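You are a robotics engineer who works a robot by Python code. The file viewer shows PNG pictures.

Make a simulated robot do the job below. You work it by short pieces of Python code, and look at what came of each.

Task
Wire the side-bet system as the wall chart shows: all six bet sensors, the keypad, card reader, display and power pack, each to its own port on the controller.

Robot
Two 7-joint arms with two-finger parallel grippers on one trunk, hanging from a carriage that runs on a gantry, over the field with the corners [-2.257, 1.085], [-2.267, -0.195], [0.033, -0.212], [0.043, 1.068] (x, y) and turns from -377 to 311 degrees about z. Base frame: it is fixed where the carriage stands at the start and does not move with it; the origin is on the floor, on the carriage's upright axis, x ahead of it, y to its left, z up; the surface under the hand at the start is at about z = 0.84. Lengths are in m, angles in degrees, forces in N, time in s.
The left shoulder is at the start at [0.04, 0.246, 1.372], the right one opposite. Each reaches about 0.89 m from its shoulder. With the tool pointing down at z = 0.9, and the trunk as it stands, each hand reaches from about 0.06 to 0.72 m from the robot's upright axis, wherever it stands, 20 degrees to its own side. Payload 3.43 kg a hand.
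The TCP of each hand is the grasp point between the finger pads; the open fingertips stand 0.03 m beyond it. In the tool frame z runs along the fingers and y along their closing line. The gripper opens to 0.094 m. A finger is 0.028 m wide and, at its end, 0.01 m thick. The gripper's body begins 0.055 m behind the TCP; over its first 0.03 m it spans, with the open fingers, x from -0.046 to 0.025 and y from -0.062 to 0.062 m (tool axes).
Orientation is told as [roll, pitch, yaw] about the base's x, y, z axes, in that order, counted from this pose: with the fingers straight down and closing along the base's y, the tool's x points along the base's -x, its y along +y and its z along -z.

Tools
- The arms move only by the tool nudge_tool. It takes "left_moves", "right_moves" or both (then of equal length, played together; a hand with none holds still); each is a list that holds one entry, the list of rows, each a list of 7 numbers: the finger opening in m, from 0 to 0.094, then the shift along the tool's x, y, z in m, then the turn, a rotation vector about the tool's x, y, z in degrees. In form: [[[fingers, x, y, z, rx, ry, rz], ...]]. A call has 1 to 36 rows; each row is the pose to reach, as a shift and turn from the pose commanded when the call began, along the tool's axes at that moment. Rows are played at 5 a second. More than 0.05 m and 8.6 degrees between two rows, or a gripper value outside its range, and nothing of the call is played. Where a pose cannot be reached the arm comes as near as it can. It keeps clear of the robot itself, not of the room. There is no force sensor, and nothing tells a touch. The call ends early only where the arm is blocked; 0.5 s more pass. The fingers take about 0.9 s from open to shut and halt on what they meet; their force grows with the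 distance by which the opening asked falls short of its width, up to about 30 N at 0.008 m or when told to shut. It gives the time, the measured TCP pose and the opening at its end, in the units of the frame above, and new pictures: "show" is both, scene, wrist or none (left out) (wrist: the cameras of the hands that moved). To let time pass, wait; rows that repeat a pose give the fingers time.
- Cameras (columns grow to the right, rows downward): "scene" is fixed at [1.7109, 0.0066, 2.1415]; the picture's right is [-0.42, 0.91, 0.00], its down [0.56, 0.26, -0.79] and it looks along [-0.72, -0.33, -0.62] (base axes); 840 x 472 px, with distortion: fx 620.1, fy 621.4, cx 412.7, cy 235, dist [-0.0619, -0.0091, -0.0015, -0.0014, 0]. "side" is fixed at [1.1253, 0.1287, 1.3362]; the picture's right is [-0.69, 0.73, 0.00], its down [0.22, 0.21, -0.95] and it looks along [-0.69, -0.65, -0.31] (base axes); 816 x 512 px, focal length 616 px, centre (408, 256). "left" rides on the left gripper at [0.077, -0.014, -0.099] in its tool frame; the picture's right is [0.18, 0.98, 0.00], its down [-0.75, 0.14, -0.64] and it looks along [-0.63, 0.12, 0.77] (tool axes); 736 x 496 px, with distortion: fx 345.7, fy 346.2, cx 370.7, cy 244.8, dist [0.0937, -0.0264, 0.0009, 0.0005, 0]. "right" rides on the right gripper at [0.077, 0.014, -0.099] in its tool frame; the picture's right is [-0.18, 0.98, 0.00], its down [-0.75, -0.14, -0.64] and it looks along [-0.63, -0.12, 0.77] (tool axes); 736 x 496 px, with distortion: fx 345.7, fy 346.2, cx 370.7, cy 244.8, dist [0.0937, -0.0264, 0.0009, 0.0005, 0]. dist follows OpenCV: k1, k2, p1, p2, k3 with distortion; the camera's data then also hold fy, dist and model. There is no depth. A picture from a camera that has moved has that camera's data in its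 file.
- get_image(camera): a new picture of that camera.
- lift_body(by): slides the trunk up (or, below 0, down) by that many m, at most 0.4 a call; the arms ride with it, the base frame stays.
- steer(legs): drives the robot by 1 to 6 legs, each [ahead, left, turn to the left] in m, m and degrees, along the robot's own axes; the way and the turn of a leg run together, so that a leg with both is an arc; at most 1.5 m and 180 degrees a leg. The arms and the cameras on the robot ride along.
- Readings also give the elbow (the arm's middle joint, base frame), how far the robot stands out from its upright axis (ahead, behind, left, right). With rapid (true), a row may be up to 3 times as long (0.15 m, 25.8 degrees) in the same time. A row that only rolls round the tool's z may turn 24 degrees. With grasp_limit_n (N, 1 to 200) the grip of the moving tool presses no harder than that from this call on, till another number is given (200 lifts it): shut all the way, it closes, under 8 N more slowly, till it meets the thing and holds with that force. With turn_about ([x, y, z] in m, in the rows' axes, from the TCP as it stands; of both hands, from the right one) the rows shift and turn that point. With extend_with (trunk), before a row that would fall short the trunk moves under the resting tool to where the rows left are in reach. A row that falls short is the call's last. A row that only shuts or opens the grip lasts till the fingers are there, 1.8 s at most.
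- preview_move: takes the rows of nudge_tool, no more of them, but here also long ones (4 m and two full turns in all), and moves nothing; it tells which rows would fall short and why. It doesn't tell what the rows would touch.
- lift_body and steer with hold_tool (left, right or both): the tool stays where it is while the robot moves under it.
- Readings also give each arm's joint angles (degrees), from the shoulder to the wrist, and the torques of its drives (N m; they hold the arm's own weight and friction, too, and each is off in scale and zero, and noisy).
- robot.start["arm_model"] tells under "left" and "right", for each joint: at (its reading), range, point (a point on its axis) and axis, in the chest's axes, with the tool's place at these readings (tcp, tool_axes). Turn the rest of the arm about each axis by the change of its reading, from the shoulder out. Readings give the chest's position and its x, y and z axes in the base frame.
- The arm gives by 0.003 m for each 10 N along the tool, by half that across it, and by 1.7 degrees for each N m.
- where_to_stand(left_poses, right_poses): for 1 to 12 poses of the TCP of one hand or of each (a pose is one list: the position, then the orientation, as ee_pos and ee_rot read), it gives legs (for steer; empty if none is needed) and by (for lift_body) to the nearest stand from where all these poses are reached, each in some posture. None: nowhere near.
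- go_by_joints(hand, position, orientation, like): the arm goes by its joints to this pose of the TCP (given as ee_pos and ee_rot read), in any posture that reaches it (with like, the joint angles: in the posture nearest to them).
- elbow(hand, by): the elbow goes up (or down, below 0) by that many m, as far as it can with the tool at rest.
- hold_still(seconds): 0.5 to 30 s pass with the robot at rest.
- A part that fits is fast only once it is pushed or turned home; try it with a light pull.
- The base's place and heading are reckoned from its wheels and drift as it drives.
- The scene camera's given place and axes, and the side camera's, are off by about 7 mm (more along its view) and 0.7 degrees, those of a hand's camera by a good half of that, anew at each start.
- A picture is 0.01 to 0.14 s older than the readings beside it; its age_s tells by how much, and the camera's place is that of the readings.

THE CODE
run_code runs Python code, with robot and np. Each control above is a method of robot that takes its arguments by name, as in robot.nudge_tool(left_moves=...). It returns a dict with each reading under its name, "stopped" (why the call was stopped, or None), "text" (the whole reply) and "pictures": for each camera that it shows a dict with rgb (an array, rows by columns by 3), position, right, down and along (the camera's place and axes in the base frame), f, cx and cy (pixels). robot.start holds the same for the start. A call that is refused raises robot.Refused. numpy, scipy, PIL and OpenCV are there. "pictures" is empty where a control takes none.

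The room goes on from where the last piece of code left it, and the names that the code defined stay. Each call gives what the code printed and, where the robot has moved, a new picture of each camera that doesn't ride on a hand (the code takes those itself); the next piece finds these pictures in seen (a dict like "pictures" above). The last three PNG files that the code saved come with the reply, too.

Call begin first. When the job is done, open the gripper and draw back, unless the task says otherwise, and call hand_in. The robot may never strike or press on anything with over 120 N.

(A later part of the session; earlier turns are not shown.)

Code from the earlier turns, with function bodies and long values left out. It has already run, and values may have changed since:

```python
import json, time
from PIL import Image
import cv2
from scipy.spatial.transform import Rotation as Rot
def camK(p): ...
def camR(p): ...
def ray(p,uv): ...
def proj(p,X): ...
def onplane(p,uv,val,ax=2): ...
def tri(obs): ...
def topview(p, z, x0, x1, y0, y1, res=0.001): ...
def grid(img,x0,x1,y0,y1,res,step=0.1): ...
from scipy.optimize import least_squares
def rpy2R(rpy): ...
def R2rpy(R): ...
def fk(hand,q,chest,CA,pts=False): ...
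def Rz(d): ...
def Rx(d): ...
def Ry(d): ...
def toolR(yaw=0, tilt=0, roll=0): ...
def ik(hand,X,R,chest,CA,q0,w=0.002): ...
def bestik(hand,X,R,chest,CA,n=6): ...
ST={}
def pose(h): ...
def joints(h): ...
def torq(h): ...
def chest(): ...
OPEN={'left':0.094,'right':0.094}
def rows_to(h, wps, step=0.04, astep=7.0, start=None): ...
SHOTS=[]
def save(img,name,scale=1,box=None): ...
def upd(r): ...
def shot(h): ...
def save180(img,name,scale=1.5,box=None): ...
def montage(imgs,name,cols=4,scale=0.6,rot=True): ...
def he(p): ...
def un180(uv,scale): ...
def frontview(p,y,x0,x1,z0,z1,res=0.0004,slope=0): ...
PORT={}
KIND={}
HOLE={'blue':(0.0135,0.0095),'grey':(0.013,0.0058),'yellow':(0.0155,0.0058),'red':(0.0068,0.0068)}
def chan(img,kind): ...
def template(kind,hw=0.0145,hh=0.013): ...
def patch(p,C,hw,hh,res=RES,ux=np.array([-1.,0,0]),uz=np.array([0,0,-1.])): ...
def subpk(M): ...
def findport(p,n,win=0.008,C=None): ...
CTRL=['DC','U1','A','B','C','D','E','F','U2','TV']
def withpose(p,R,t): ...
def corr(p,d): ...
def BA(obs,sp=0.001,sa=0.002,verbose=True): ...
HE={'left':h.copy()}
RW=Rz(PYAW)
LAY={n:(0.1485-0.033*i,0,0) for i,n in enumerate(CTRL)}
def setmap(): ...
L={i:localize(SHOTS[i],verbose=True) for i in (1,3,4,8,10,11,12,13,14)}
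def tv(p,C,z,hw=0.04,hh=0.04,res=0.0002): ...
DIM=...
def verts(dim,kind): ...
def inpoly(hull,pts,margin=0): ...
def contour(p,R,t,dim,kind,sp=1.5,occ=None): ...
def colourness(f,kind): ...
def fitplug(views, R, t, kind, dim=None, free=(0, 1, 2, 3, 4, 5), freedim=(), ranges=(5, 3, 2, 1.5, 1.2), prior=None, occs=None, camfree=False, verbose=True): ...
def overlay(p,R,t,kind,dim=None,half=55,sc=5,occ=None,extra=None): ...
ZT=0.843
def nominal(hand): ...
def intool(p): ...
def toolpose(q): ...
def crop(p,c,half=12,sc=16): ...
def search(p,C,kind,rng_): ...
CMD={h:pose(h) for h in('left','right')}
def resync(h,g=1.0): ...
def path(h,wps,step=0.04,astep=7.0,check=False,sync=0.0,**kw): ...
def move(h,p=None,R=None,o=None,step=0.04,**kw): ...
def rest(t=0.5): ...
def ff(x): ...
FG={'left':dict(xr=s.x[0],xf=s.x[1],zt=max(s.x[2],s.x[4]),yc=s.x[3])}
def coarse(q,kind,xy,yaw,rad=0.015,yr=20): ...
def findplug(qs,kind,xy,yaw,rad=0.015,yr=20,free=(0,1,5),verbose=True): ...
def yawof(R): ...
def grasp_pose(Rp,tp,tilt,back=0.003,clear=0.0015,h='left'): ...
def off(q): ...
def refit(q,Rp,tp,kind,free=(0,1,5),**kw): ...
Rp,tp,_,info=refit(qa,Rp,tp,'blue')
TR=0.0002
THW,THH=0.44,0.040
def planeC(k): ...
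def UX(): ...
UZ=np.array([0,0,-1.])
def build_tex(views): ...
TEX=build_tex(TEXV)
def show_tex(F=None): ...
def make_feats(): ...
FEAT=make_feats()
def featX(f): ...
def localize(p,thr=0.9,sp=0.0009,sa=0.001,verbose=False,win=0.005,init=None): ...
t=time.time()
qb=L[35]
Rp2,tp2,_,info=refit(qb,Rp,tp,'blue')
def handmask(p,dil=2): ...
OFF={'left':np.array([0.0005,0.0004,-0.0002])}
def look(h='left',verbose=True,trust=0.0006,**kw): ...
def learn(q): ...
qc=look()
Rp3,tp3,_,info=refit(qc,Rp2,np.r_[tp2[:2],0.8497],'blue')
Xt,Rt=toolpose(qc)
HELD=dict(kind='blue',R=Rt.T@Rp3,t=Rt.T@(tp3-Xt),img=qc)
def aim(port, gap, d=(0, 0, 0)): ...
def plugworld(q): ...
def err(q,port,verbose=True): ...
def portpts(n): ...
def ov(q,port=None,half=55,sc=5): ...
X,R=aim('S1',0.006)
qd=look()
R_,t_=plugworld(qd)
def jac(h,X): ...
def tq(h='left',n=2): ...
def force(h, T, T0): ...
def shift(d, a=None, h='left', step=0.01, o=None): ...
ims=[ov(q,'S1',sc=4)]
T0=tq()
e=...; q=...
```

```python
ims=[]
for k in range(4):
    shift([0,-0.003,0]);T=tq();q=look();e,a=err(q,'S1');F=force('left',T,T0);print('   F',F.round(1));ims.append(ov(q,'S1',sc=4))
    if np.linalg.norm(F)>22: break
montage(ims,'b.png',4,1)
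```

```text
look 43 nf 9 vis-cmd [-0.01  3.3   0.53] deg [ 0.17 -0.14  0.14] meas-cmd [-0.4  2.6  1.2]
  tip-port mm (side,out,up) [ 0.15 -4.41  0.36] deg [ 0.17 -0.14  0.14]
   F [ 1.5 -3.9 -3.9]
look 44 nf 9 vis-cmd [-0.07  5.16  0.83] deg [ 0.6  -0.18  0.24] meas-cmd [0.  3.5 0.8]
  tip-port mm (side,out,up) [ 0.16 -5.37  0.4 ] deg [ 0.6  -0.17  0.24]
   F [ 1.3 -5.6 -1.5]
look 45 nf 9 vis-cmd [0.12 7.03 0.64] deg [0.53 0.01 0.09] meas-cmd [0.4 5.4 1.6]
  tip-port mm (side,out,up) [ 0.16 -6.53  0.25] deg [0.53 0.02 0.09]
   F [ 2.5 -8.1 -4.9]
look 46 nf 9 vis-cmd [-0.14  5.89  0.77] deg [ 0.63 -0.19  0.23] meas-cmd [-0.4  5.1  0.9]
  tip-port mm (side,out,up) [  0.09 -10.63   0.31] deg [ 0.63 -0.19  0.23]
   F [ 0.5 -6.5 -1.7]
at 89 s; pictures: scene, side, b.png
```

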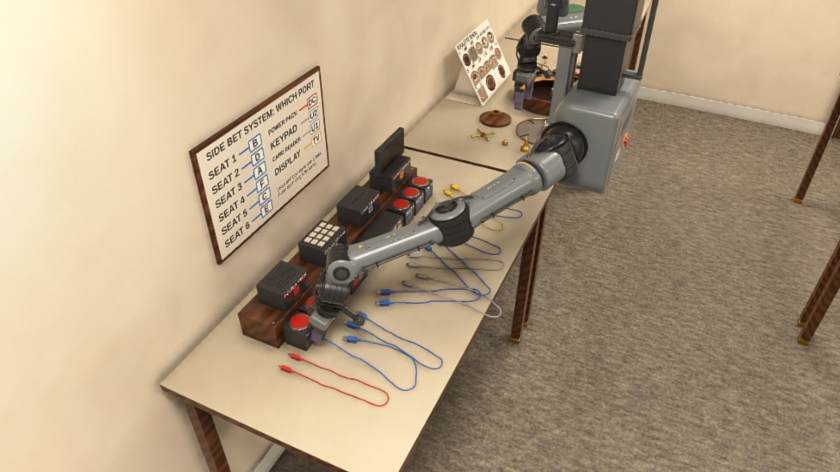

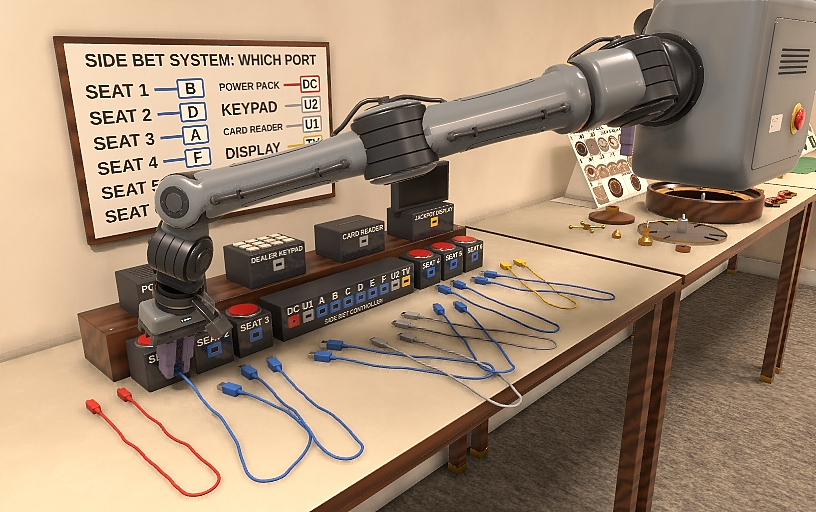

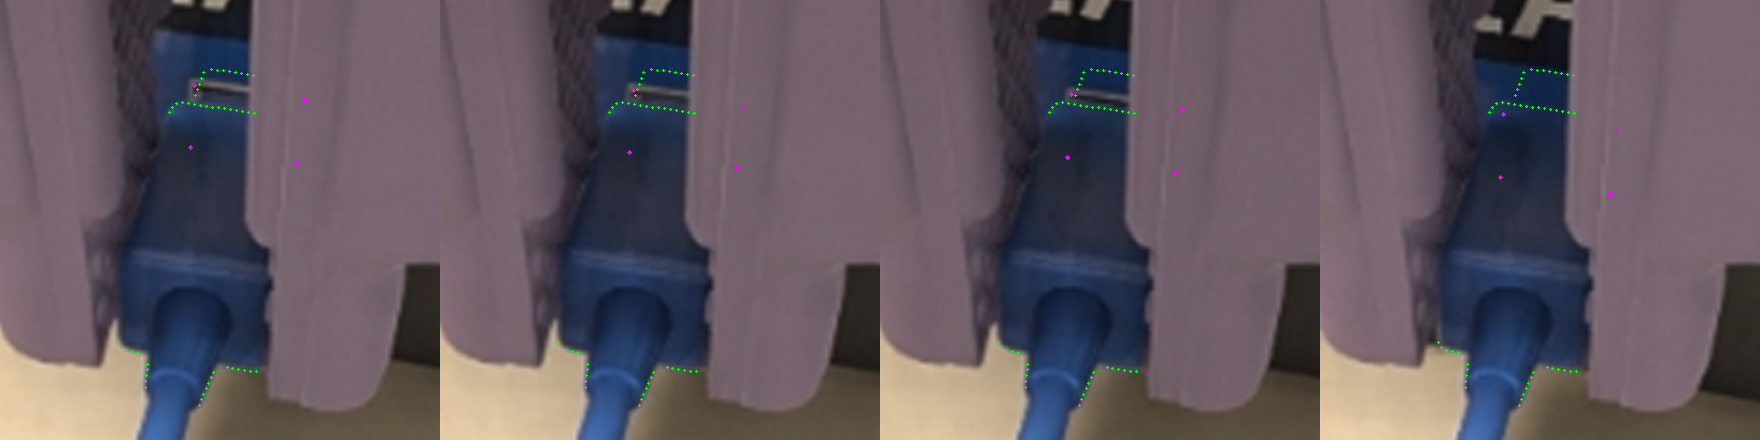

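```python
def path(h,wps,step=0.04,astep=7.0,check=False,tol=0.008,**kw):
    rows,oc=rows_to(h,wps,step,astep,start=CMD[h])
    if check:
        t=robot.preview_move(**{h+'_moves':[rows]})['text'];print(t);return t
    r=upd(robot.nudge_tool(**{h+'_moves':[rows]},**kw));OPEN[h]=oc
    p,R=CMD[h];l=np.array(rows[-1]);CMD[h]=(p+R@l[1:4],R@Rot.from_rotvec(np.radians(l[4:])).as_matrix())
    e=pose(h)[0]-CMD[h][0]
    if r.get('stopped') or 'short' in r['text'] or 'block' in r['text']:
        print('  !! STOP',e*1000,[x for x in r['text'].split('\n') if 'short' in x or 'block' in x or 'stop' in x]);resync(h);r['bad']=True
    elif np.linalg.norm(e)>tol: print('  ! deviation',(e*1000).round(1));r['bad']=True
    return r
def shift(d,a=None,h='left',step=0.01,o=None):
    p,R=CMD[h]
    if a is not None:
        dR=Rot.from_rotvec(RW@np.radians(a)).as_matrix();c=p+R@(HELD['t']+HELD['R']@np.array([0,-DIM[HELD['kind']][5],0]))
        p=c+dR@(p-c);R=dR@R
    return move(h,p+RW@np.array(d,float),R,o,step=step,tol=0.02)
ims=[]
for k in range(2):
    r=shift([0,-0.003,0]);T=tq();q=look();e,a=err(q,'S1');F=force('left',T,T0);print('   F',F.round(1));ims.append(ov(q,'S1',sc=4))
    if np.linalg.norm(F)>22 or r.get('bad'): break
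print(r['text'])
montage(ims,'b.png',4,1)
```

```text
look 47 nf 9 vis-cmd [0.03 8.7  0.83] deg [ 0.87 -0.04  0.1 ] meas-cmd [-0.2  7.9  1. ]
  tip-port mm (side,out,up) [  0.1  -10.71   0.23] deg [ 0.87 -0.04  0.1 ]
   F [ 1.6 -9.9 -2.4]
look 48 nf 9 vis-cmd [ 0.12 11.85  1.13] deg [ 1.09 -0.02  0.22] meas-cmd [-0.1 10.8  1.1]
  tip-port mm (side,out,up) [  0.24 -10.47   0.38] deg [ 1.09 -0.01  0.22]
   F [  3.3 -12.4  -4.4]
clock: 91.4
left_ee_pos: [0.7497, -0.7226, 0.9029]
left_ee_rot: [-0.2, -18.7, -90.2]
left_opening: 0.0151
left_joint angles: [65.8, 63.2, -82.2, 29.1, -57.2, 16.4, 61.9]
left_joint torques: [15.98, 3.19, 8.23, 0.27, 3.21, 0.57, 0.29]
left_elbow: [0.5569, -0.4392, 1.2342]
right_ee_pos: [-0.3963, -0.5272, 1.1372]
right_ee_rot: [-0.1, 0.0, -92.7]
right_opening: 0.0938
right_joint angles: [-9.5, 111.2, 17.2, 128.1, -81.9, 20.5, 134.6]
right_joint torques: [7.75, 12.68, 7.95, -2.88, 0.14, -0.16, -0.08]
right_elbow: [-0.5312, -0.2748, 1.4284]
left joints allow a turn about the tool's z of: [270.0, -120.0]
trunk travel left (down, up): [-0.456, 0.325]
robot x, y, heading: [0.032, -0.2076, -92.5]
stands out: [0.507, 0.094, 0.792, 0.642]
chest position: [0.0311, -0.2058, 1.3035]
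chest axes: [[-0.0454, -0.999, -0.0021], [0.999, -0.0454, -0.0005], [0.0004, -0.0021, 1.0]]
at 92 s; pictures: scene, side, b.png
```

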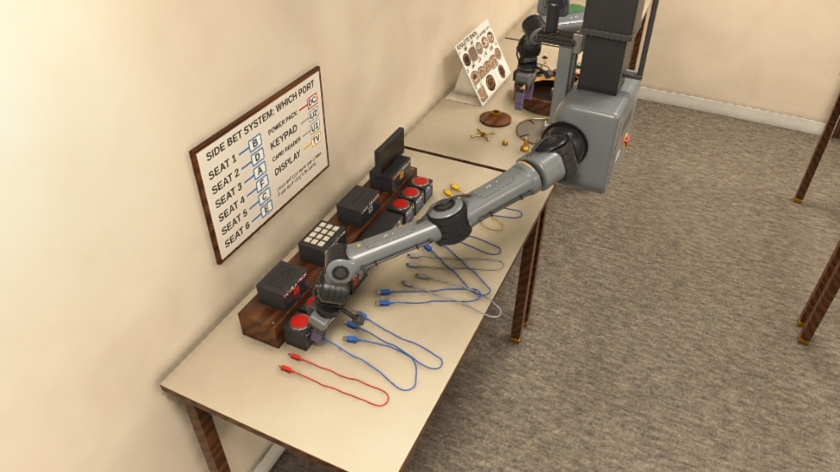

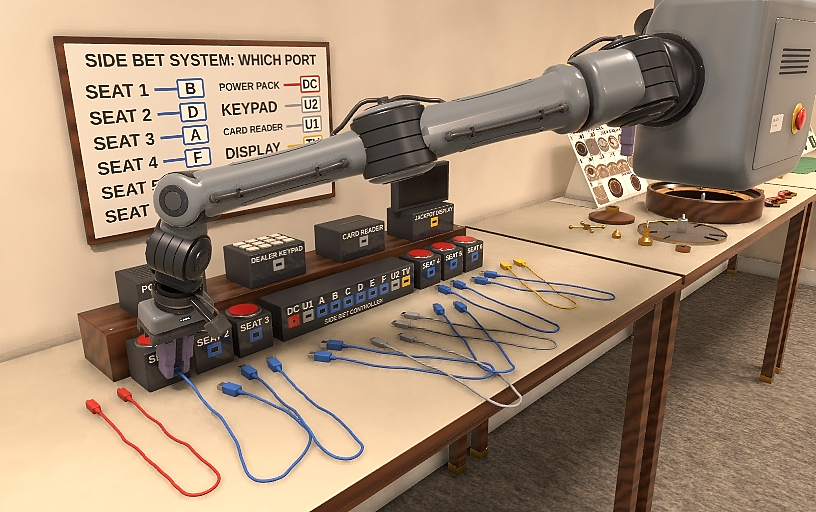

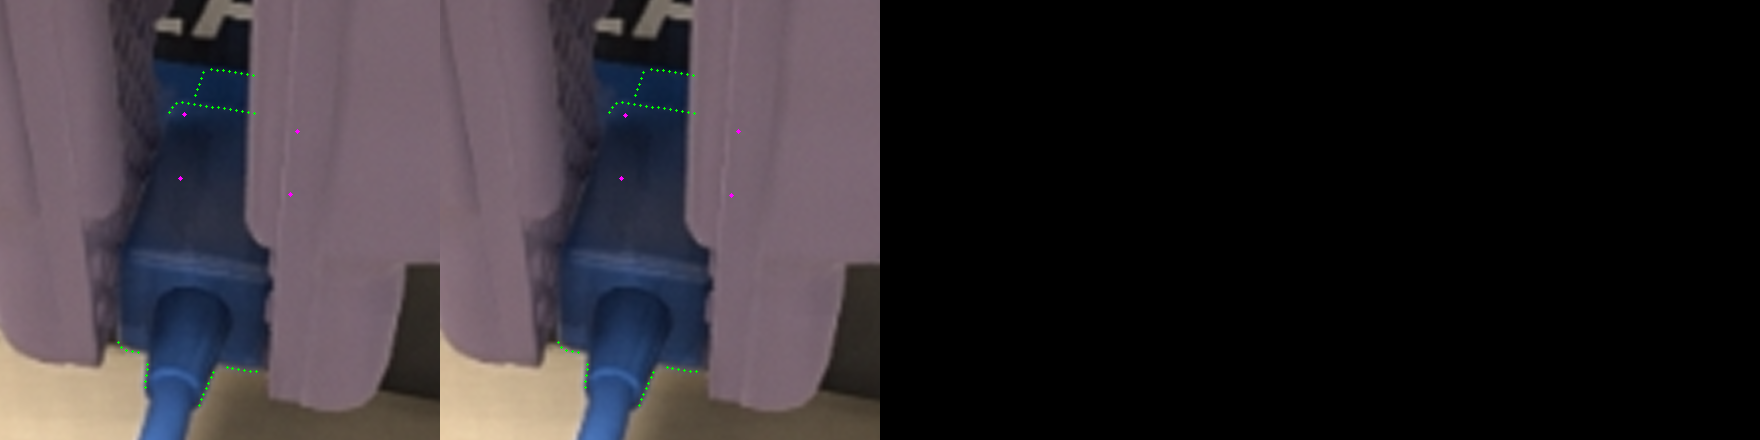

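```python
shift([0,0.0105,0],step=0.004);T=tq();q=look();err(q,'S1');print('   F',force('left',T,T0).round(1))
shift([0,0.004,0],step=0.004);T=tq();q=look();err(q,'S1');print('   F',force('left',T,T0).round(1))
shift([0,-0.012,0],step=0.004);T=tq();q=look();err(q,'S1');print('   F',force('left',T,T0).round(1))
shift([0,0.007,0],step=0.004);T=tq();q=look();err(q,'S1');print('   F',force('left',T,T0).round(1))
move('left',o=0.026);rest();q=look();print(ST['left_opening'])
Rq,tq_,_,info=fitplug([q],RW,PORT['S1']+[0,0.0005,0],'blue',free=(1,3,5),ranges=(2.5,1.5,1.2),occs=[handmask(q)]);print((tq_-PORT['S1'])*1000)
im1=overlay(q,Rq,tq_,'blue',occ=handmask(q))
path('left',[(CMD['left'][0]+[0,0.008,0.03],None,None,0.01),(CMD['left'][0]+[-0.04,0.04,0.05],toolR(0,20),0.05,0.03)]);rest();q=look()
Rq,tq_,_,info=fitplug([q],RW,PORT['S1']+[0,0.0005,0],'blue',free=(1,3,5),ranges=(2.5,1.5,1.2),occs=[handmask(q)]);print((tq_-PORT['S1'])*1000)
montage([im1,overlay(q,Rq,tq_,'blue',occ=handmask(q))],'b.png',2,1);save180(q,'a.png')
```

```text
look 49 nf 9 vis-cmd [-0.05  1.7   0.42] deg [ 0.06 -0.2   0.15] meas-cmd [-0.4  0.9  0.5]
  tip-port mm (side,out,up) [  0.16 -10.56   0.32] deg [ 0.06 -0.2   0.15]
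   F [-0.3 -1.  -1.6]
look 50 nf 9 vis-cmd [-0.14 -2.09  0.31] deg [-0.27 -0.37  0.14] meas-cmd [ 0.1 -3.9  1.4]
  tip-port mm (side,out,up) [  0.16 -10.49   0.42] deg [-0.27 -0.37  0.14]
   F [-0.8  2.5 -1.8]
look 51 nf 9 vis-cmd [0.44 9.56 0.88] deg [ 0.78  0.27 -0.03] meas-cmd [0.2 9.  1.7]
  tip-port mm (side,out,up) [  0.28 -10.38   0.34] deg [ 0.78  0.27 -0.03]
   F [  3.7 -12.1  -6.3]
look 52 nf 9 vis-cmd [-0.03  2.58  0.64] deg [ 0.32 -0.23  0.15] meas-cmd [-0.4  2.3  1.4]
  tip-port mm (side,out,up) [  0.19 -10.57   0.38] deg [ 0.32 -0.23  0.15]
   F [-0.7 -3.4 -0.9]
look 53 nf 9 vis-cmd [-0.14  0.75  0.79] deg [-0.02 -0.08  0.1 ] meas-cmd [-1.8  0.2  1.2]
0.0258
blue t [ 748.8941 -746.8564  877.4   ] pitch,roll,yaw [-1.05 -0.01 -1.25] inl 0.55 n 158 
[0.     0.0386 0.    ]
look 54 nf 12 vis-cmd [ 1.15  2.1  -0.21] deg [ 0.12  0.15 -0.06] meas-cmd [ 1.6  1.7 -1. ]
blue t [ 748.8941 -745.6884  877.4   ] pitch,roll,yaw [ 2.7  -0.02  0.53] inl 0.63 n 75 
[0.     1.2066 0.    ]
at 103 s; pictures: scene, side, b.png, a.png
```

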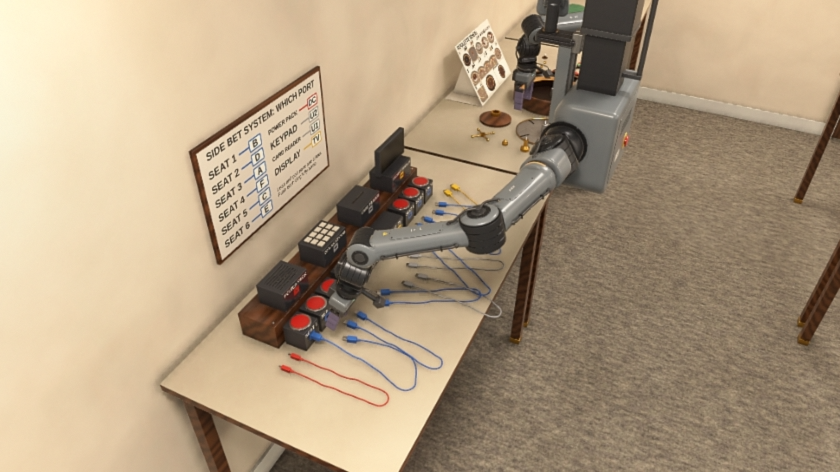

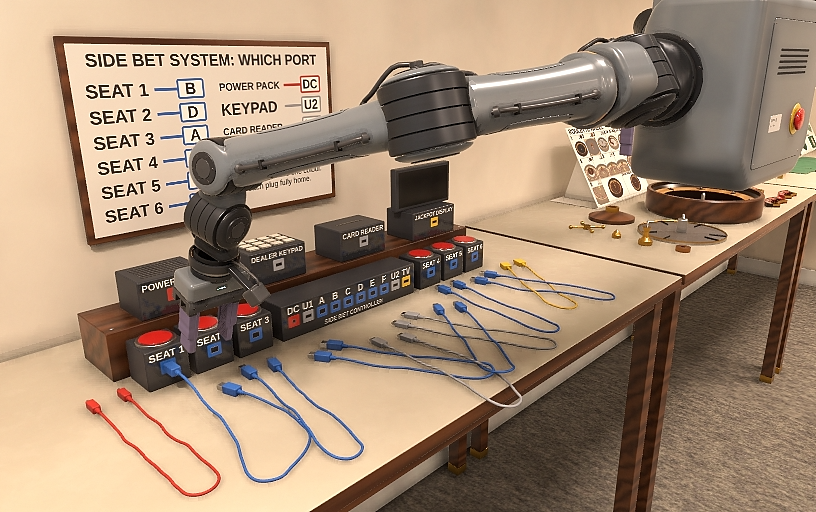

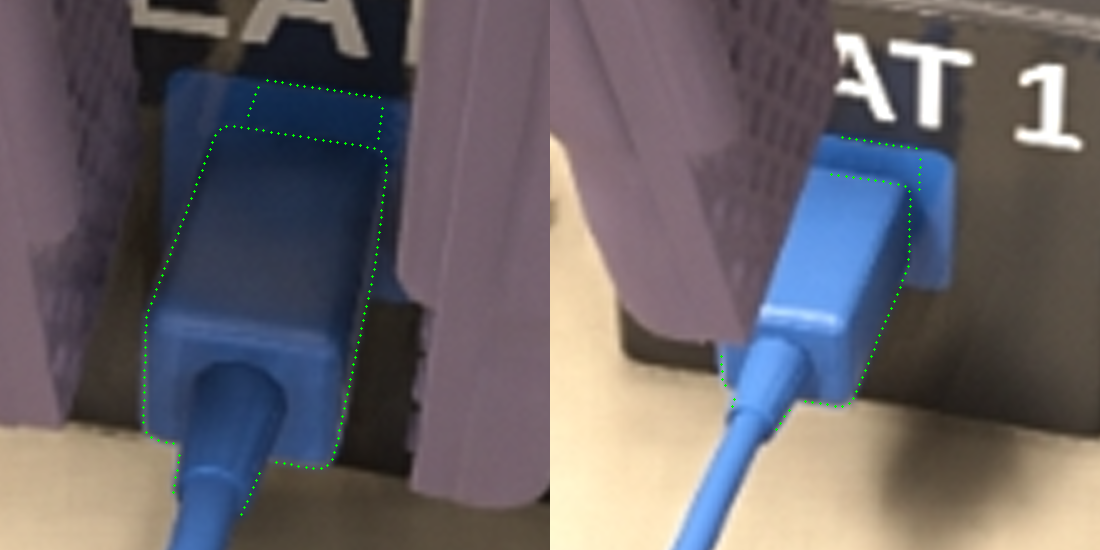

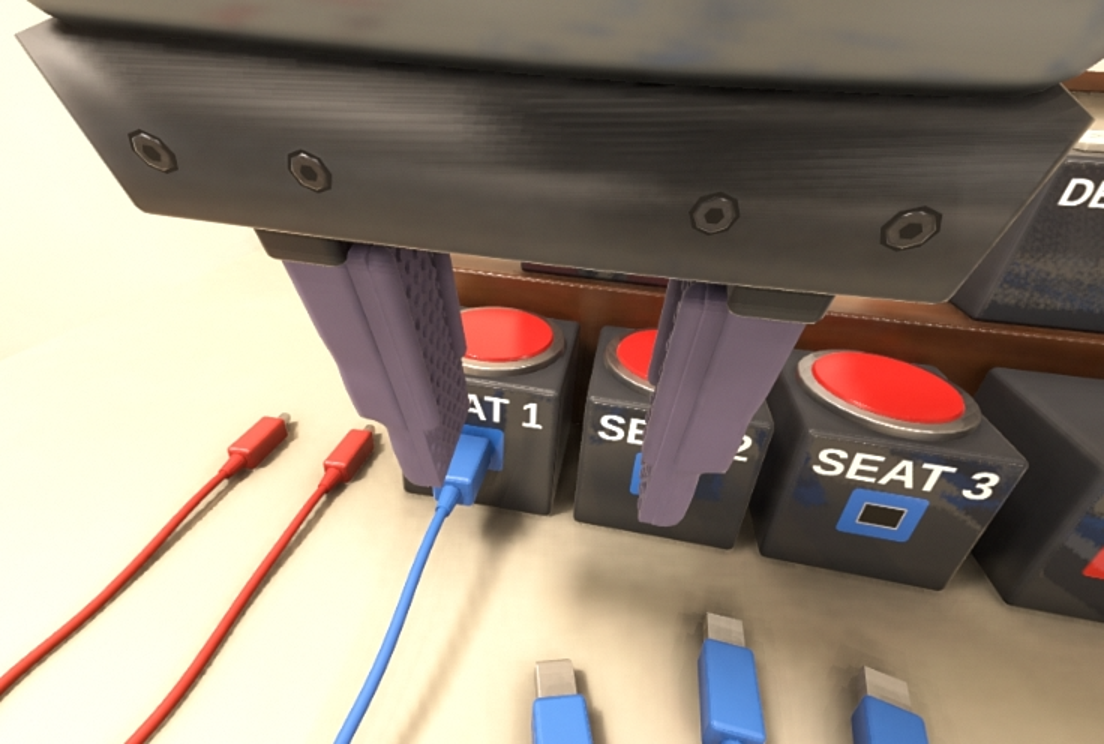

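```python
H_='left'
DONE={'S1':'b1'}
def goto(X,R,o=None,zs=None,step=0.03):
    # free move at a safe height; X in map coordinates
    p,Rc=CMD[H_];X=np.array(X)-OFF[H_];w=[]
    if zs is not None:
        if p[2]<zs-0.002: w.append(([p[0],p[1],zs],None,None,0.02))
        w.append(([X[0],X[1],max(zs,X[2])],R,o,step))
        if X[2]<zs-0.002: w.append((X,R,o,0.02))
    else: w=[(X,R,o,step)]
    rows,_=rows_to(H_,w,start=CMD[H_])
    if len(rows)>34:
        for x in w: r=path(H_,[x])
    else: r=path(H_,w)
    if r.get('bad'): raise RuntimeError('goto failed')
    rest();return r
PL={}
def survey(name,kind,xy,yaw,tilt=20,up=0.04,zs=0.94,rad=0.015,yr=20,o=0.06,second=True):
    # xy: middle of the plug's body
    Rp=Rz(yaw);tp=np.r_[xy,0.85]-Rp@np.array([0,DIM[kind][2]/2,0]);X,R=grasp_pose(Rp,tp,tilt)
    goto(X+[0,0,up]+Rp@np.array([0,-0.0,0]),R,o,zs);q=look();learn(q)
    Rp,tp,info=findplug([q],kind,xy,yaw,rad,yr)
    R6,t6,_,i6=fitplug([q],Rp,tp,kind,ranges=(2.5,1.5,1.2),occs=[handmask(q)],prior=[0.003,0.003,0.002,0.1,0.1,0.1])
    PL[name]=dict(kind=kind,R=Rp,t=tp,q=q,inl=info['inl'])
    return q,overlay(q,Rp,tp,kind,occ=handmask(q),sc=4,half=62)
def pick(name,tilt=20,o=0.030,back=0.003,clear=0.0015,flat=True):
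    global HELD
    P_=PL[name];kind=P_['kind'];Rp,tp=P_['R'],P_['t'];X,R=grasp_pose(Rp,tp,tilt,back,clear)
    r=path(H_,[(X-OFF[H_]+[0,0,0.032],R,o,0.02),(X-OFF[H_]+[0,0,0.032],R,o),(X-OFF[H_]+[0,0,0.016],R,o,0.01)]);rest();q=look();learn(q)
    if r.get('bad'): raise RuntimeError('hover failed')
    R1,t1,_,info=refit(q,Rp,tp,kind)
    if info['inl']>0.4 and np.linalg.norm(t1-tp)<0.004: Rp,tp=R1,t1
    else: print('  refit doubtful')
    X,R=grasp_pose(Rp,tp,tilt,back,clear)
    r=move(H_,X-OFF[H_],R,step=0.006);rest();qb=look();learn(qb)
    if r.get('bad') or pose(H_)[0][2]-CMD[H_][0][2]>0.004: raise RuntimeError('descent hindered')
    pr=[0.003,0.003,0.0004,0.012,0.012,0.1] if flat else [0.003,0.003,0.002,0.1,0.1,0.1]
    R2,t2,_,info=refit(qb,Rp,tp,kind,free=range(6),prior=pr)
    move(H_,o=0.0);rest();qc=look();learn(qc)
    d=qc['position']-qb['position'];Xt,Rt=toolpose(qc)
    # the fingers set side, yaw and roll
    Rh=toolR(0,tilt).T@Rx(Rot.from_matrix(Rz(-yawof(R2))@R2).as_euler('xyz',degrees=True)[0]*(0.0 if flat else 1))
    th=Rt.T@(t2-Xt);th[1]=FG[H_]['yc']-0.0001
    R3,t3,_,info=fitplug([qc],Rt@Rh,Xt+Rt@th,kind,free=range(6),ranges=(2.5,1.5,1.2),occs=[handmask(qc)],prior=[0.0003,0.0006,0.00015 if flat else 0.001,0.004 if flat else 0.05,0.002,0.004])
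    HELD=dict(kind=kind,R=Rt.T@R3,t=Rt.T@(t3-Xt),img=qc,name=name,tilt=tilt)
    print('  open',ST[H_+'_opening'],'held t',(HELD['t']*1000).round(2))
    if abs(ST[H_+'_opening']-DIM[kind][0])>0.003: raise RuntimeError('odd grip')
    return [overlay(qb,R2,t2,kind,occ=handmask(qb),sc=4),ov(qc,sc=4)]
def slip(q):
    # image shift of the held plug's rear since the grasp, px
    a=intool(HELD['img']);k=HELD['kind'];c=proj(a,HELD['t']+HELD['R']@np.array([0,DIM[k][2]+0.001,0.002]));c=np.round(c).astype(int)
    f=lambda p,hw,hh:np.ascontiguousarray(p['rgb'][c[1]-hh:c[1]+hh+1,c[0]-hw:c[0]+hw+1]).astype(np.float32)
    g=lambda im:cv2.Sobel(cv2.GaussianBlur(np.log(im.mean(-1)+8),(0,0),0.8),cv2.CV_32F,0,1)
    r=subpk(cv2.matchTemplate(g(f(q,16,22)),g(f(HELD['img'],10,13)),cv2.TM_CCOEFF_NORMED))
    return None if r is None else np.round(r,2)
def carry(port,zp=0.925,gap=0.014,yv=None):
    # lift, cross at plug height zp, come down before the port
    X,R=aim(port,gap);X=X-OFF[H_];p=CMD[H_][0];zs=max(X[2]+zp-PORT[port][2],X[2])
    w=[([p[0],p[1] if yv is None else yv,zs],None,None,0.015),([X[0],X[1]+0.006,zs],R,None,0.02)]
    r=path(H_,w)
    if r.get('bad'): raise RuntimeError('carry failed')
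    rest();q=look();learn(q);print('  slip',slip(q));X,R=aim(port,gap)
    r=move(H_,X-OFF[H_],R,step=0.012)
    if r.get('bad'): raise RuntimeError('carry failed')
    rest();q=look();learn(q);err(q,port);return q
def align(port,q,bias=(0,0),tol=0.00045):
    b=np.array([bias[0],0,bias[1]])
    for k in range(5):
        e,a=err(q,port,False)
        if e[1]<0.005:
            shift([0,0.0075-e[1],0]);rest();q=look();e,a=err(q,port)
        e=e-b;shift([-e[0],0.0055-e[1],-e[2]],-a if np.abs(a).max()>0.5 else None) if e[1]>0.0085 else None
        if e[1]>0.0085: rest();q=look();e,a=err(q,port);e=e-b
        shift([-e[0],0.0015-e[1],-e[2]]);rest();q=look();e,a=err(q,port);e=e-b
        if q['nf']>=2 and abs(e[0])<tol and abs(e[2])<tol: return q
    print('  not well aligned');return q
def push(port,q,maxlag=0.013):
    Lt=DIM[HELD['kind']][5];T0=tq(H_,1);o0=RW.T@off(q);ims=[ov(q,port,sc=4)];e,a=err(q,port,False);last=e[1];home=False
    for k in range(12):
        r=shift([0,-0.004 if k else -0.003-max(e[1],0),0],step=0.004);T=tq(H_,1);q=look(verbose=False);e,a=err(q,port,False);lag=(RW.T@off(q)-o0)[1];F=force(H_,T,T0)
        print('  push nf',q['nf'],'tip',(e*1000).round(2),'deg',a.round(1),'lag %.1f'%(lag*1000),'F',F.round(1),'slip',slip(q))
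        if k==0: ims.append(ov(q,port,sc=4))
        if -e[1]>Lt-0.0017 and abs(e[1]-last)<0.0005 and lag>0.006: home=True;break
        if r.get('bad') or lag>maxlag or np.linalg.norm(F)>28 or (-e[1]<0.0015 and lag>0.0045): break
        last=e[1]
    ims.append(ov(q,port,sc=4))
    shift([0,max(lag-0.0005,0),0],step=0.004);rest();q=look();err(q,port)
    print('  HOME' if home else '  NOT HOME',port)
    return home,q,ims
def release(port=None,extra=0.009,up=0.045,out=0.008):
    move(H_,o=DIM[HELD['kind']][0]+extra);rest();q=look(verbose=False)
    im=ov(q,port,sc=4)
    r=path(H_,[(CMD[H_][0]+[0,out,up],None,None,0.012)]);rest()
    if port: DONE[port]=HELD['name']
    return im
def plugin(port,zp=0.925,gap=0.014,**kw):
    q=carry(port,zp,gap,**kw);q=align(port,q);home,q,ims=push(port,q)
    if home: ims.append(release(port))
    return home,ims
def park(xy,yaw,zp=0.90):
    # xy: where the plug's body middle goes
    k=HELD['kind'];Rp=Rz(yaw);tp=np.r_[xy,ZT+DIM[k][1]/2+0.0007]-Rp@np.array([0,DIM[k][2]/2,0]);R=Rp@HELD['R'].T;X=tp-R@HELD['t']-OFF[H_];p=CMD[H_][0];zs=X[2]+zp-tp[2]
    r=path(H_,[([p[0],p[1],zs],None,None,0.015),([X[0],X[1],zs],R,None,0.02),(X+[0,0,0.012],R,None,0.015)])
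    if r.get('bad'): raise RuntimeError('park failed')
    rest();q=look();learn(q);move(H_,tp-R@HELD['t']-OFF[H_],R,step=0.005);rest();q=look()
    return release(None,0.012,0.04,0.0)
def overview(name='a.png',x0=-0.2,x1=0.95):
    a=shot('side');b=shot('scene');SHOTS[-1]=SHOTS[-2]=None
    Image.fromarray(grid(topview(b,0.85,x0,x1,-0.85,-0.25,0.0007),x0,x1,-0.85,-0.25,0.0007)).save(name)
q,im=survey('b2L','blue',(0.6468,-0.681),-2)
R_,t_,_=findplug([q],'blue',(0.70,-0.655),0);R_,t_,_=findplug([q],'blue',(0.603,-0.674),-13)
save180(q,'a.png');save180(im,'b.png',1)
```

```text
look 55 nf 14 vis-cmd [1.31 1.21 1.48] deg [0.15 0.08 0.21] meas-cmd [0.9 0.3 1.8]
blue t [ 645.5534 -694.9753  849.8967] pitch,roll,yaw [ 0.    0.   -2.74] inl 0.75 n 159 
blue t [ 645.5796 -695.1071  849.7333] pitch,roll,yaw [ 0.13  1.96 -2.8 ] inl 0.83 n 159 
blue t [ 698.4814 -666.8939  849.8967] pitch,roll,yaw [ 0.    0.   16.24] inl 0.76 n 205 
blue t [ 599.4722 -686.7496  849.8967] pitch,roll,yaw [  0.     0.   -12.75] inl 0.77 n 166
at 105 s; pictures: scene, side, a.png, b.png
```

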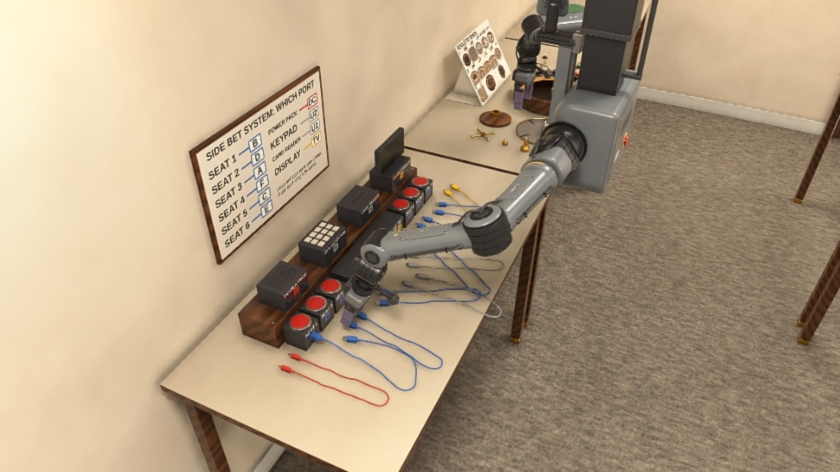

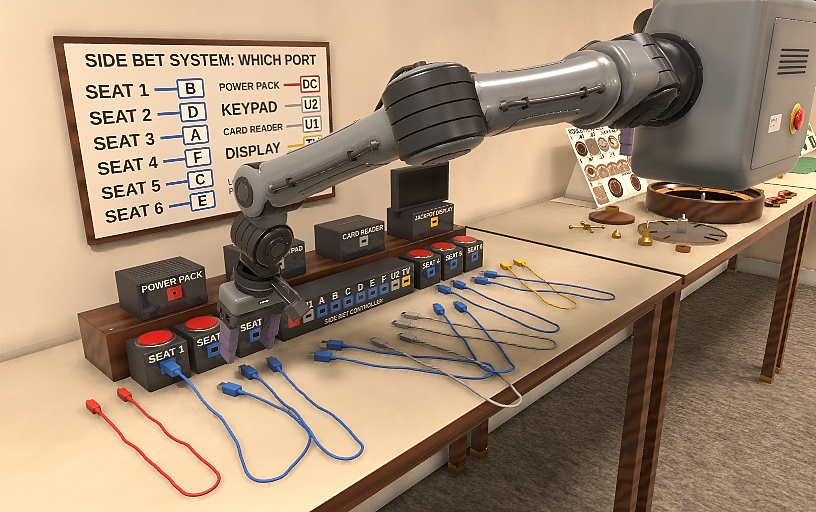

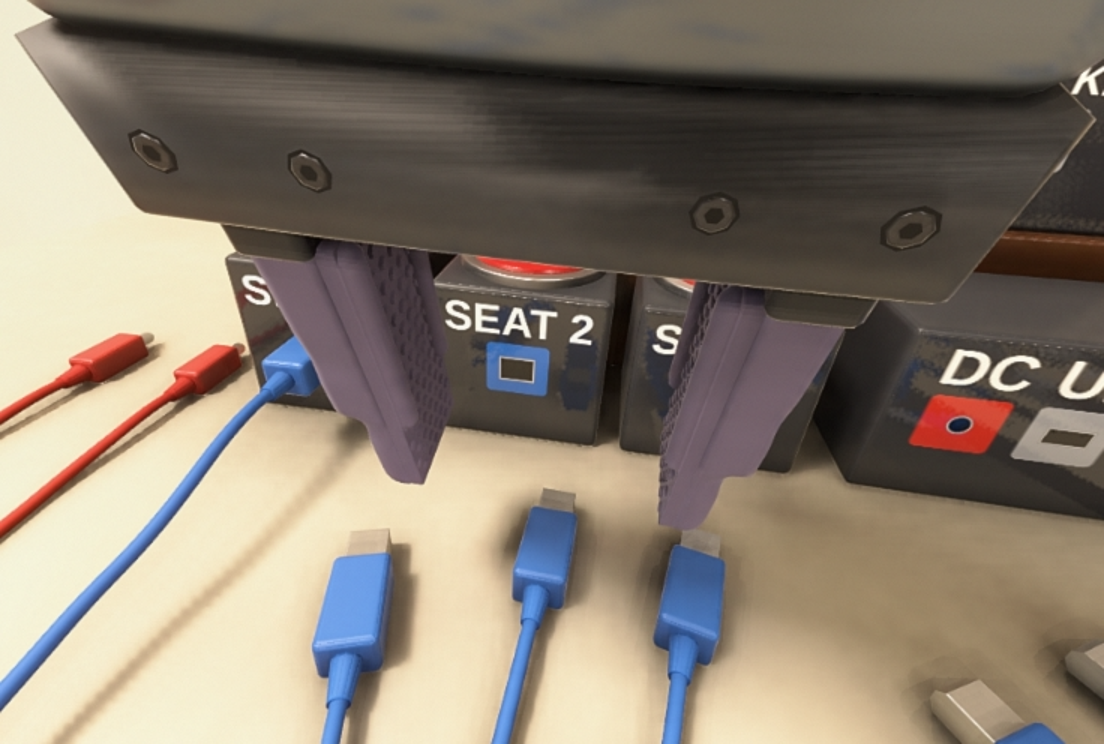

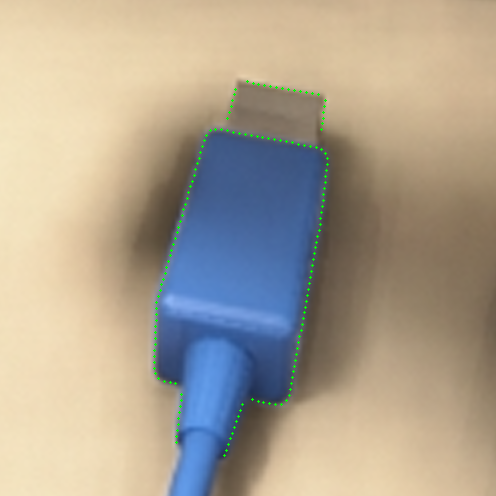

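```python
q,im=survey('b1R','blue',(0.6947,-0.654),16,zs=None)
ims=[im]+pick('b1R')
ims.append(park((0.709,-0.69),0))
q,im=survey('b2L','blue',(0.6462,-0.681),-2,zs=None)
montage([cv2.resize(i,(440,440)) for i in ims+[im]],'b.png',5,0.85);save180(q,'a.png')
```

```text
look 56 nf 8 vis-cmd [0.56 0.67 1.48] deg [0.14 0.16 0.04] meas-cmd [-0.1 -1.2  1.9]
blue t [ 698.4725 -666.9759  849.8967] pitch,roll,yaw [ 0.    0.   15.98] inl 0.84 n 158 
blue t [ 698.5883 -667.165   849.6837] pitch,roll,yaw [-0.22  1.1  15.93] inl 0.85 n 159 
look 57 nf 5 vis-cmd [0.62 0.77 0.  ] deg [ 0.19  0.19 -0.03] meas-cmd [-1.  -0.2 -0.8]
blue t [ 698.7989 -666.839   849.8967] pitch,roll,yaw [ 0.    0.   16.07] inl 0.80 n 158 
look 58 nf 3 vis-cmd [1.02 1.06 0.28] deg [ 0.1   0.13 -0.02] meas-cmd [-0.1  1.   0.1]
blue t [ 698.0308 -667.0685  850.0178] pitch,roll,yaw [ 0.31  1.2  16.05] inl 0.73 n 154 
look 59 nf 3 vis-cmd [1.13 1.21 0.34] deg [ 0.1   0.13 -0.02] meas-cmd [-0.1  1.   0.1]
blue t [ 699.058  -666.7035  849.959 ] pitch,roll,yaw [ 0.09  0.09 15.64] inl 0.90 n 49 
  open 0.0148 held t [-13.72  -0.99  31.26]
look 60 nf 5 vis-cmd [-1.2   1.15 -0.18] deg [0.09 0.23 0.11] meas-cmd [-2.   0.2 -0.1]
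look 61 nf 3 vis-cmd [-1.02  1.36 -0.71] deg [0.1  0.24 0.2 ] meas-cmd [-1.6  0.5  0.3]
look 63 nf 14 vis-cmd [-0.4   2.16  1.03] deg [ 0.18  0.11 -0.06] meas-cmd [-1.2  1.7  0.6]
blue t [ 645.562  -694.992   849.8967] pitch,roll,yaw [ 0.    0.   -2.83] inl 0.76 n 157 
blue t [ 645.5899 -695.0409  849.8288] pitch,roll,yaw [ 0.17  1.75 -2.9 ] inl 0.86 n 156
at 120 s; pictures: scene, side, b.png, a.png
```

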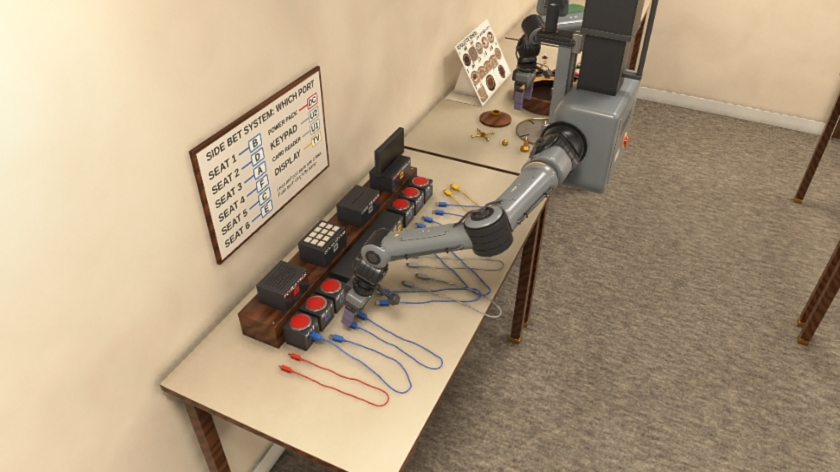

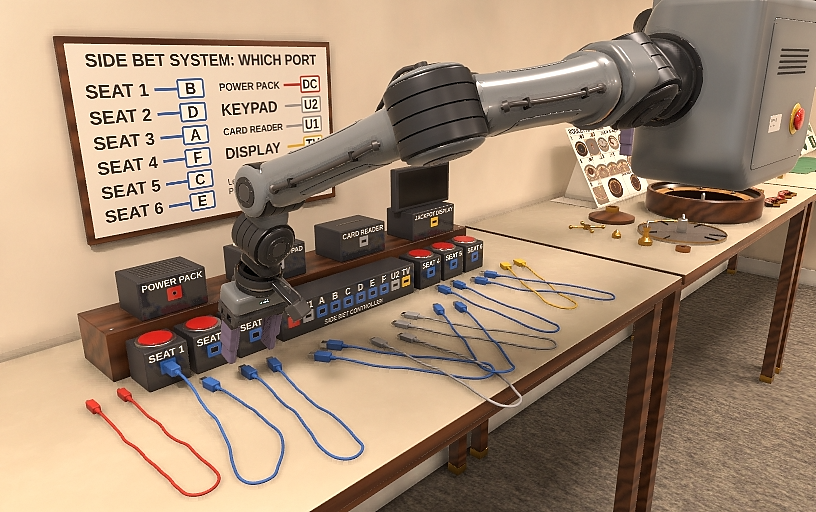

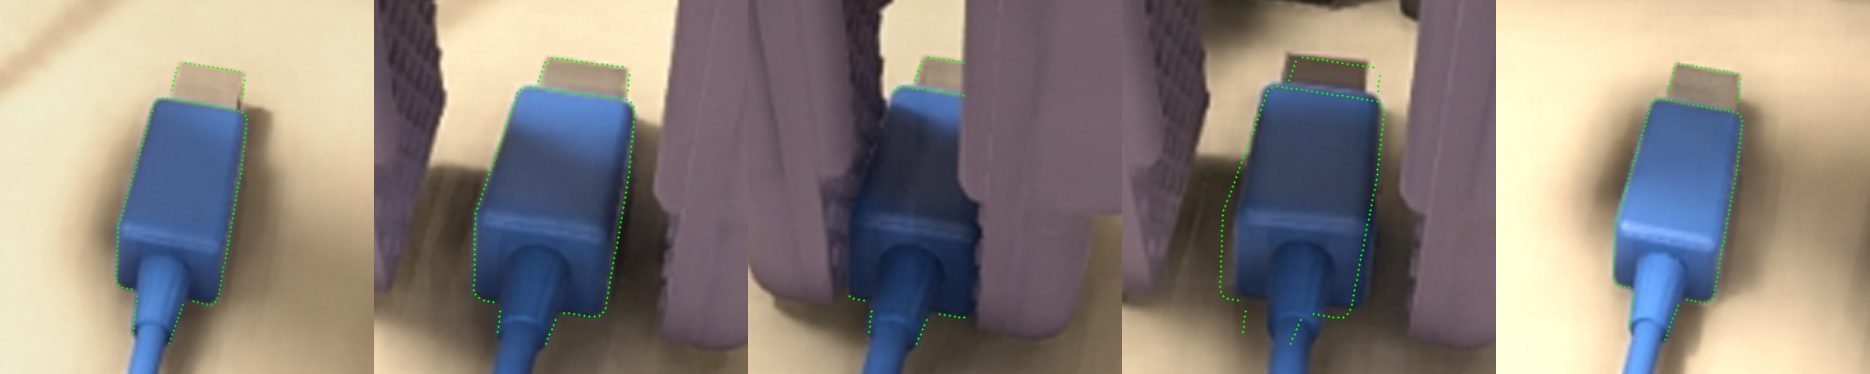

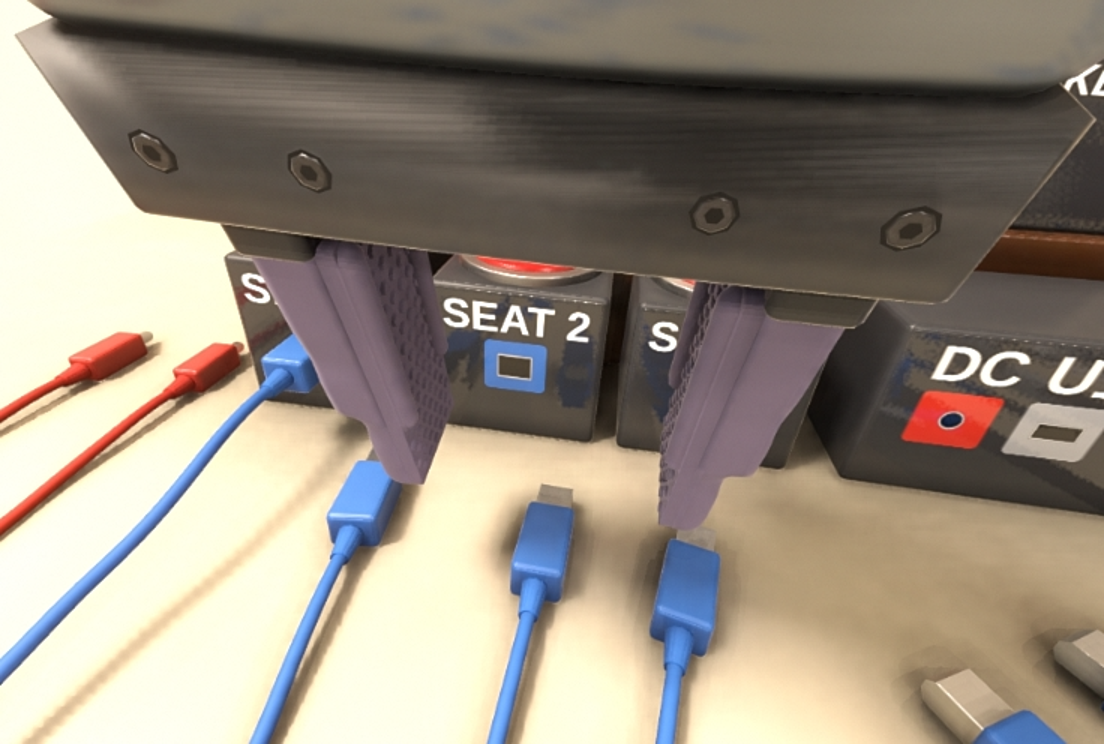

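```python
ims=pick('b2L')
home,i2=plugin('S2',zp=0.885)
montage(ims+i2,'b.png',3,1)
```

```text
look 64 nf 6 vis-cmd [-0.6   1.19  0.08] deg [0.12 0.12 0.32] meas-cmd [-0.  0.  1.]
blue t [ 645.5564 -694.7111  849.8967] pitch,roll,yaw [ 0.    0.   -2.69] inl 0.69 n 160 
look 65 nf 2 vis-cmd [ 0.64  1.7  -1.  ] deg [0.11 0.1  0.13] meas-cmd [ 2.2  0.2 -1.5]
blue t [ 645.4563 -693.0162  851.1867] pitch,roll,yaw [ 1.29  0.39 -2.7 ] inl 0.75 n 154 
look 66 nf 0 vis-cmd [-0.26  1.08  0.02] deg [0.08 0.06 0.11] meas-cmd [ 2.3  0.2 -1.5]
blue t [ 645.581  -695.1294  851.1805] pitch,roll,yaw [ 0.21  0.06 -2.87] inl 0.70 n 47 
  open 0.015 held t [-14.34  -1.04  29.78]
look 67 nf 9 vis-cmd [-2.08  2.38 -1.54] deg [-0.16 -0.03 -0.06] meas-cmd [-2.   0.3 -0.9]
  slip [0.09 0.03 0.91]
look 68 nf 10 vis-cmd [-1.99  1.67 -0.72] deg [-0.26 -0.07  0.05] meas-cmd [-2.4  0.7 -0.9]
  tip-port mm (side,out,up) [ 0.15 13.18  0.98] deg [-0.26 -0.07  0.05]
look 69 nf 11 vis-cmd [-1.9   2.17 -0.07] deg [-0.22 -0.05  0.02] meas-cmd [-1.9  1.2 -0.1]
  tip-port mm (side,out,up) [0.06 6.02 0.63] deg [-0.22 -0.05  0.02]
look 70 nf 11 vis-cmd [-0.1   3.34  0.2 ] deg [-0.01 -0.11  0.12] meas-cmd [-0.5  2.   1.2]
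  tip-port mm (side,out,up) [1.88 2.76 0.13] deg [-0.01 -0.11  0.12]
look 71 nf 11 vis-cmd [0.03 0.93 0.18] deg [-0.18 -0.01 -0.03] meas-cmd [-0.  -0.7 -0.5]
  tip-port mm (side,out,up) [1.89 5.02 0.22] deg [-0.18 -0.01 -0.03]
look 72 nf 12 vis-cmd [-0.41  0.62 -0.07] deg [-0.33 -0.04  0.  ] meas-cmd [-2.3 -0.7  0.6]
  tip-port mm (side,out,up) [-0.41  1.13 -0.15] deg [-0.33 -0.04  0.  ]
  push nf 12 tip [-0.12 -0.88 -0.18] deg [-0.1 -0.  -0.1] lag 2.0 F [ 1.  -2.  -0.7] slip [ 0.12 -0.79  0.89]
  push nf 13 tip [-0.04 -3.94 -0.09] deg [-0.   0.1 -0.2] lag 2.9 F [ 1.5 -3.3 -1.3] slip [ 0.12 -0.82  0.89]
  push nf 13 tip [-0.05 -5.67 -0.1 ] deg [ 0.3  0.1 -0.2] lag 5.1 F [ 2.5 -6.8 -2.4] slip [ 0.14 -0.83  0.89]
  push nf 13 tip [-0.08 -9.95 -0.02] deg [ 0.3  0.1 -0.2] lag 4.8 F [ 3.2 -7.7 -4.6] slip [ 0.12 -0.87  0.9 ]
  push nf 13 tip [ -0.01 -10.1   -0.05] deg [ 0.7  0.3 -0.4] lag 8.5 F [  5.1 -13.2  -7.4] slip [ 0.05 -0.9   0.9 ]
look 78 nf 13 vis-cmd [-0.04  1.39  0.34] deg [ 0.01 -0.05 -0.04] meas-cmd [0.5 0.5 0.4]
  tip-port mm (side,out,up) [ -0.07 -10.11   0.04] deg [ 0.01 -0.05 -0.04]
  HOME S2
at 141 s; pictures: scene, side, b.png
```

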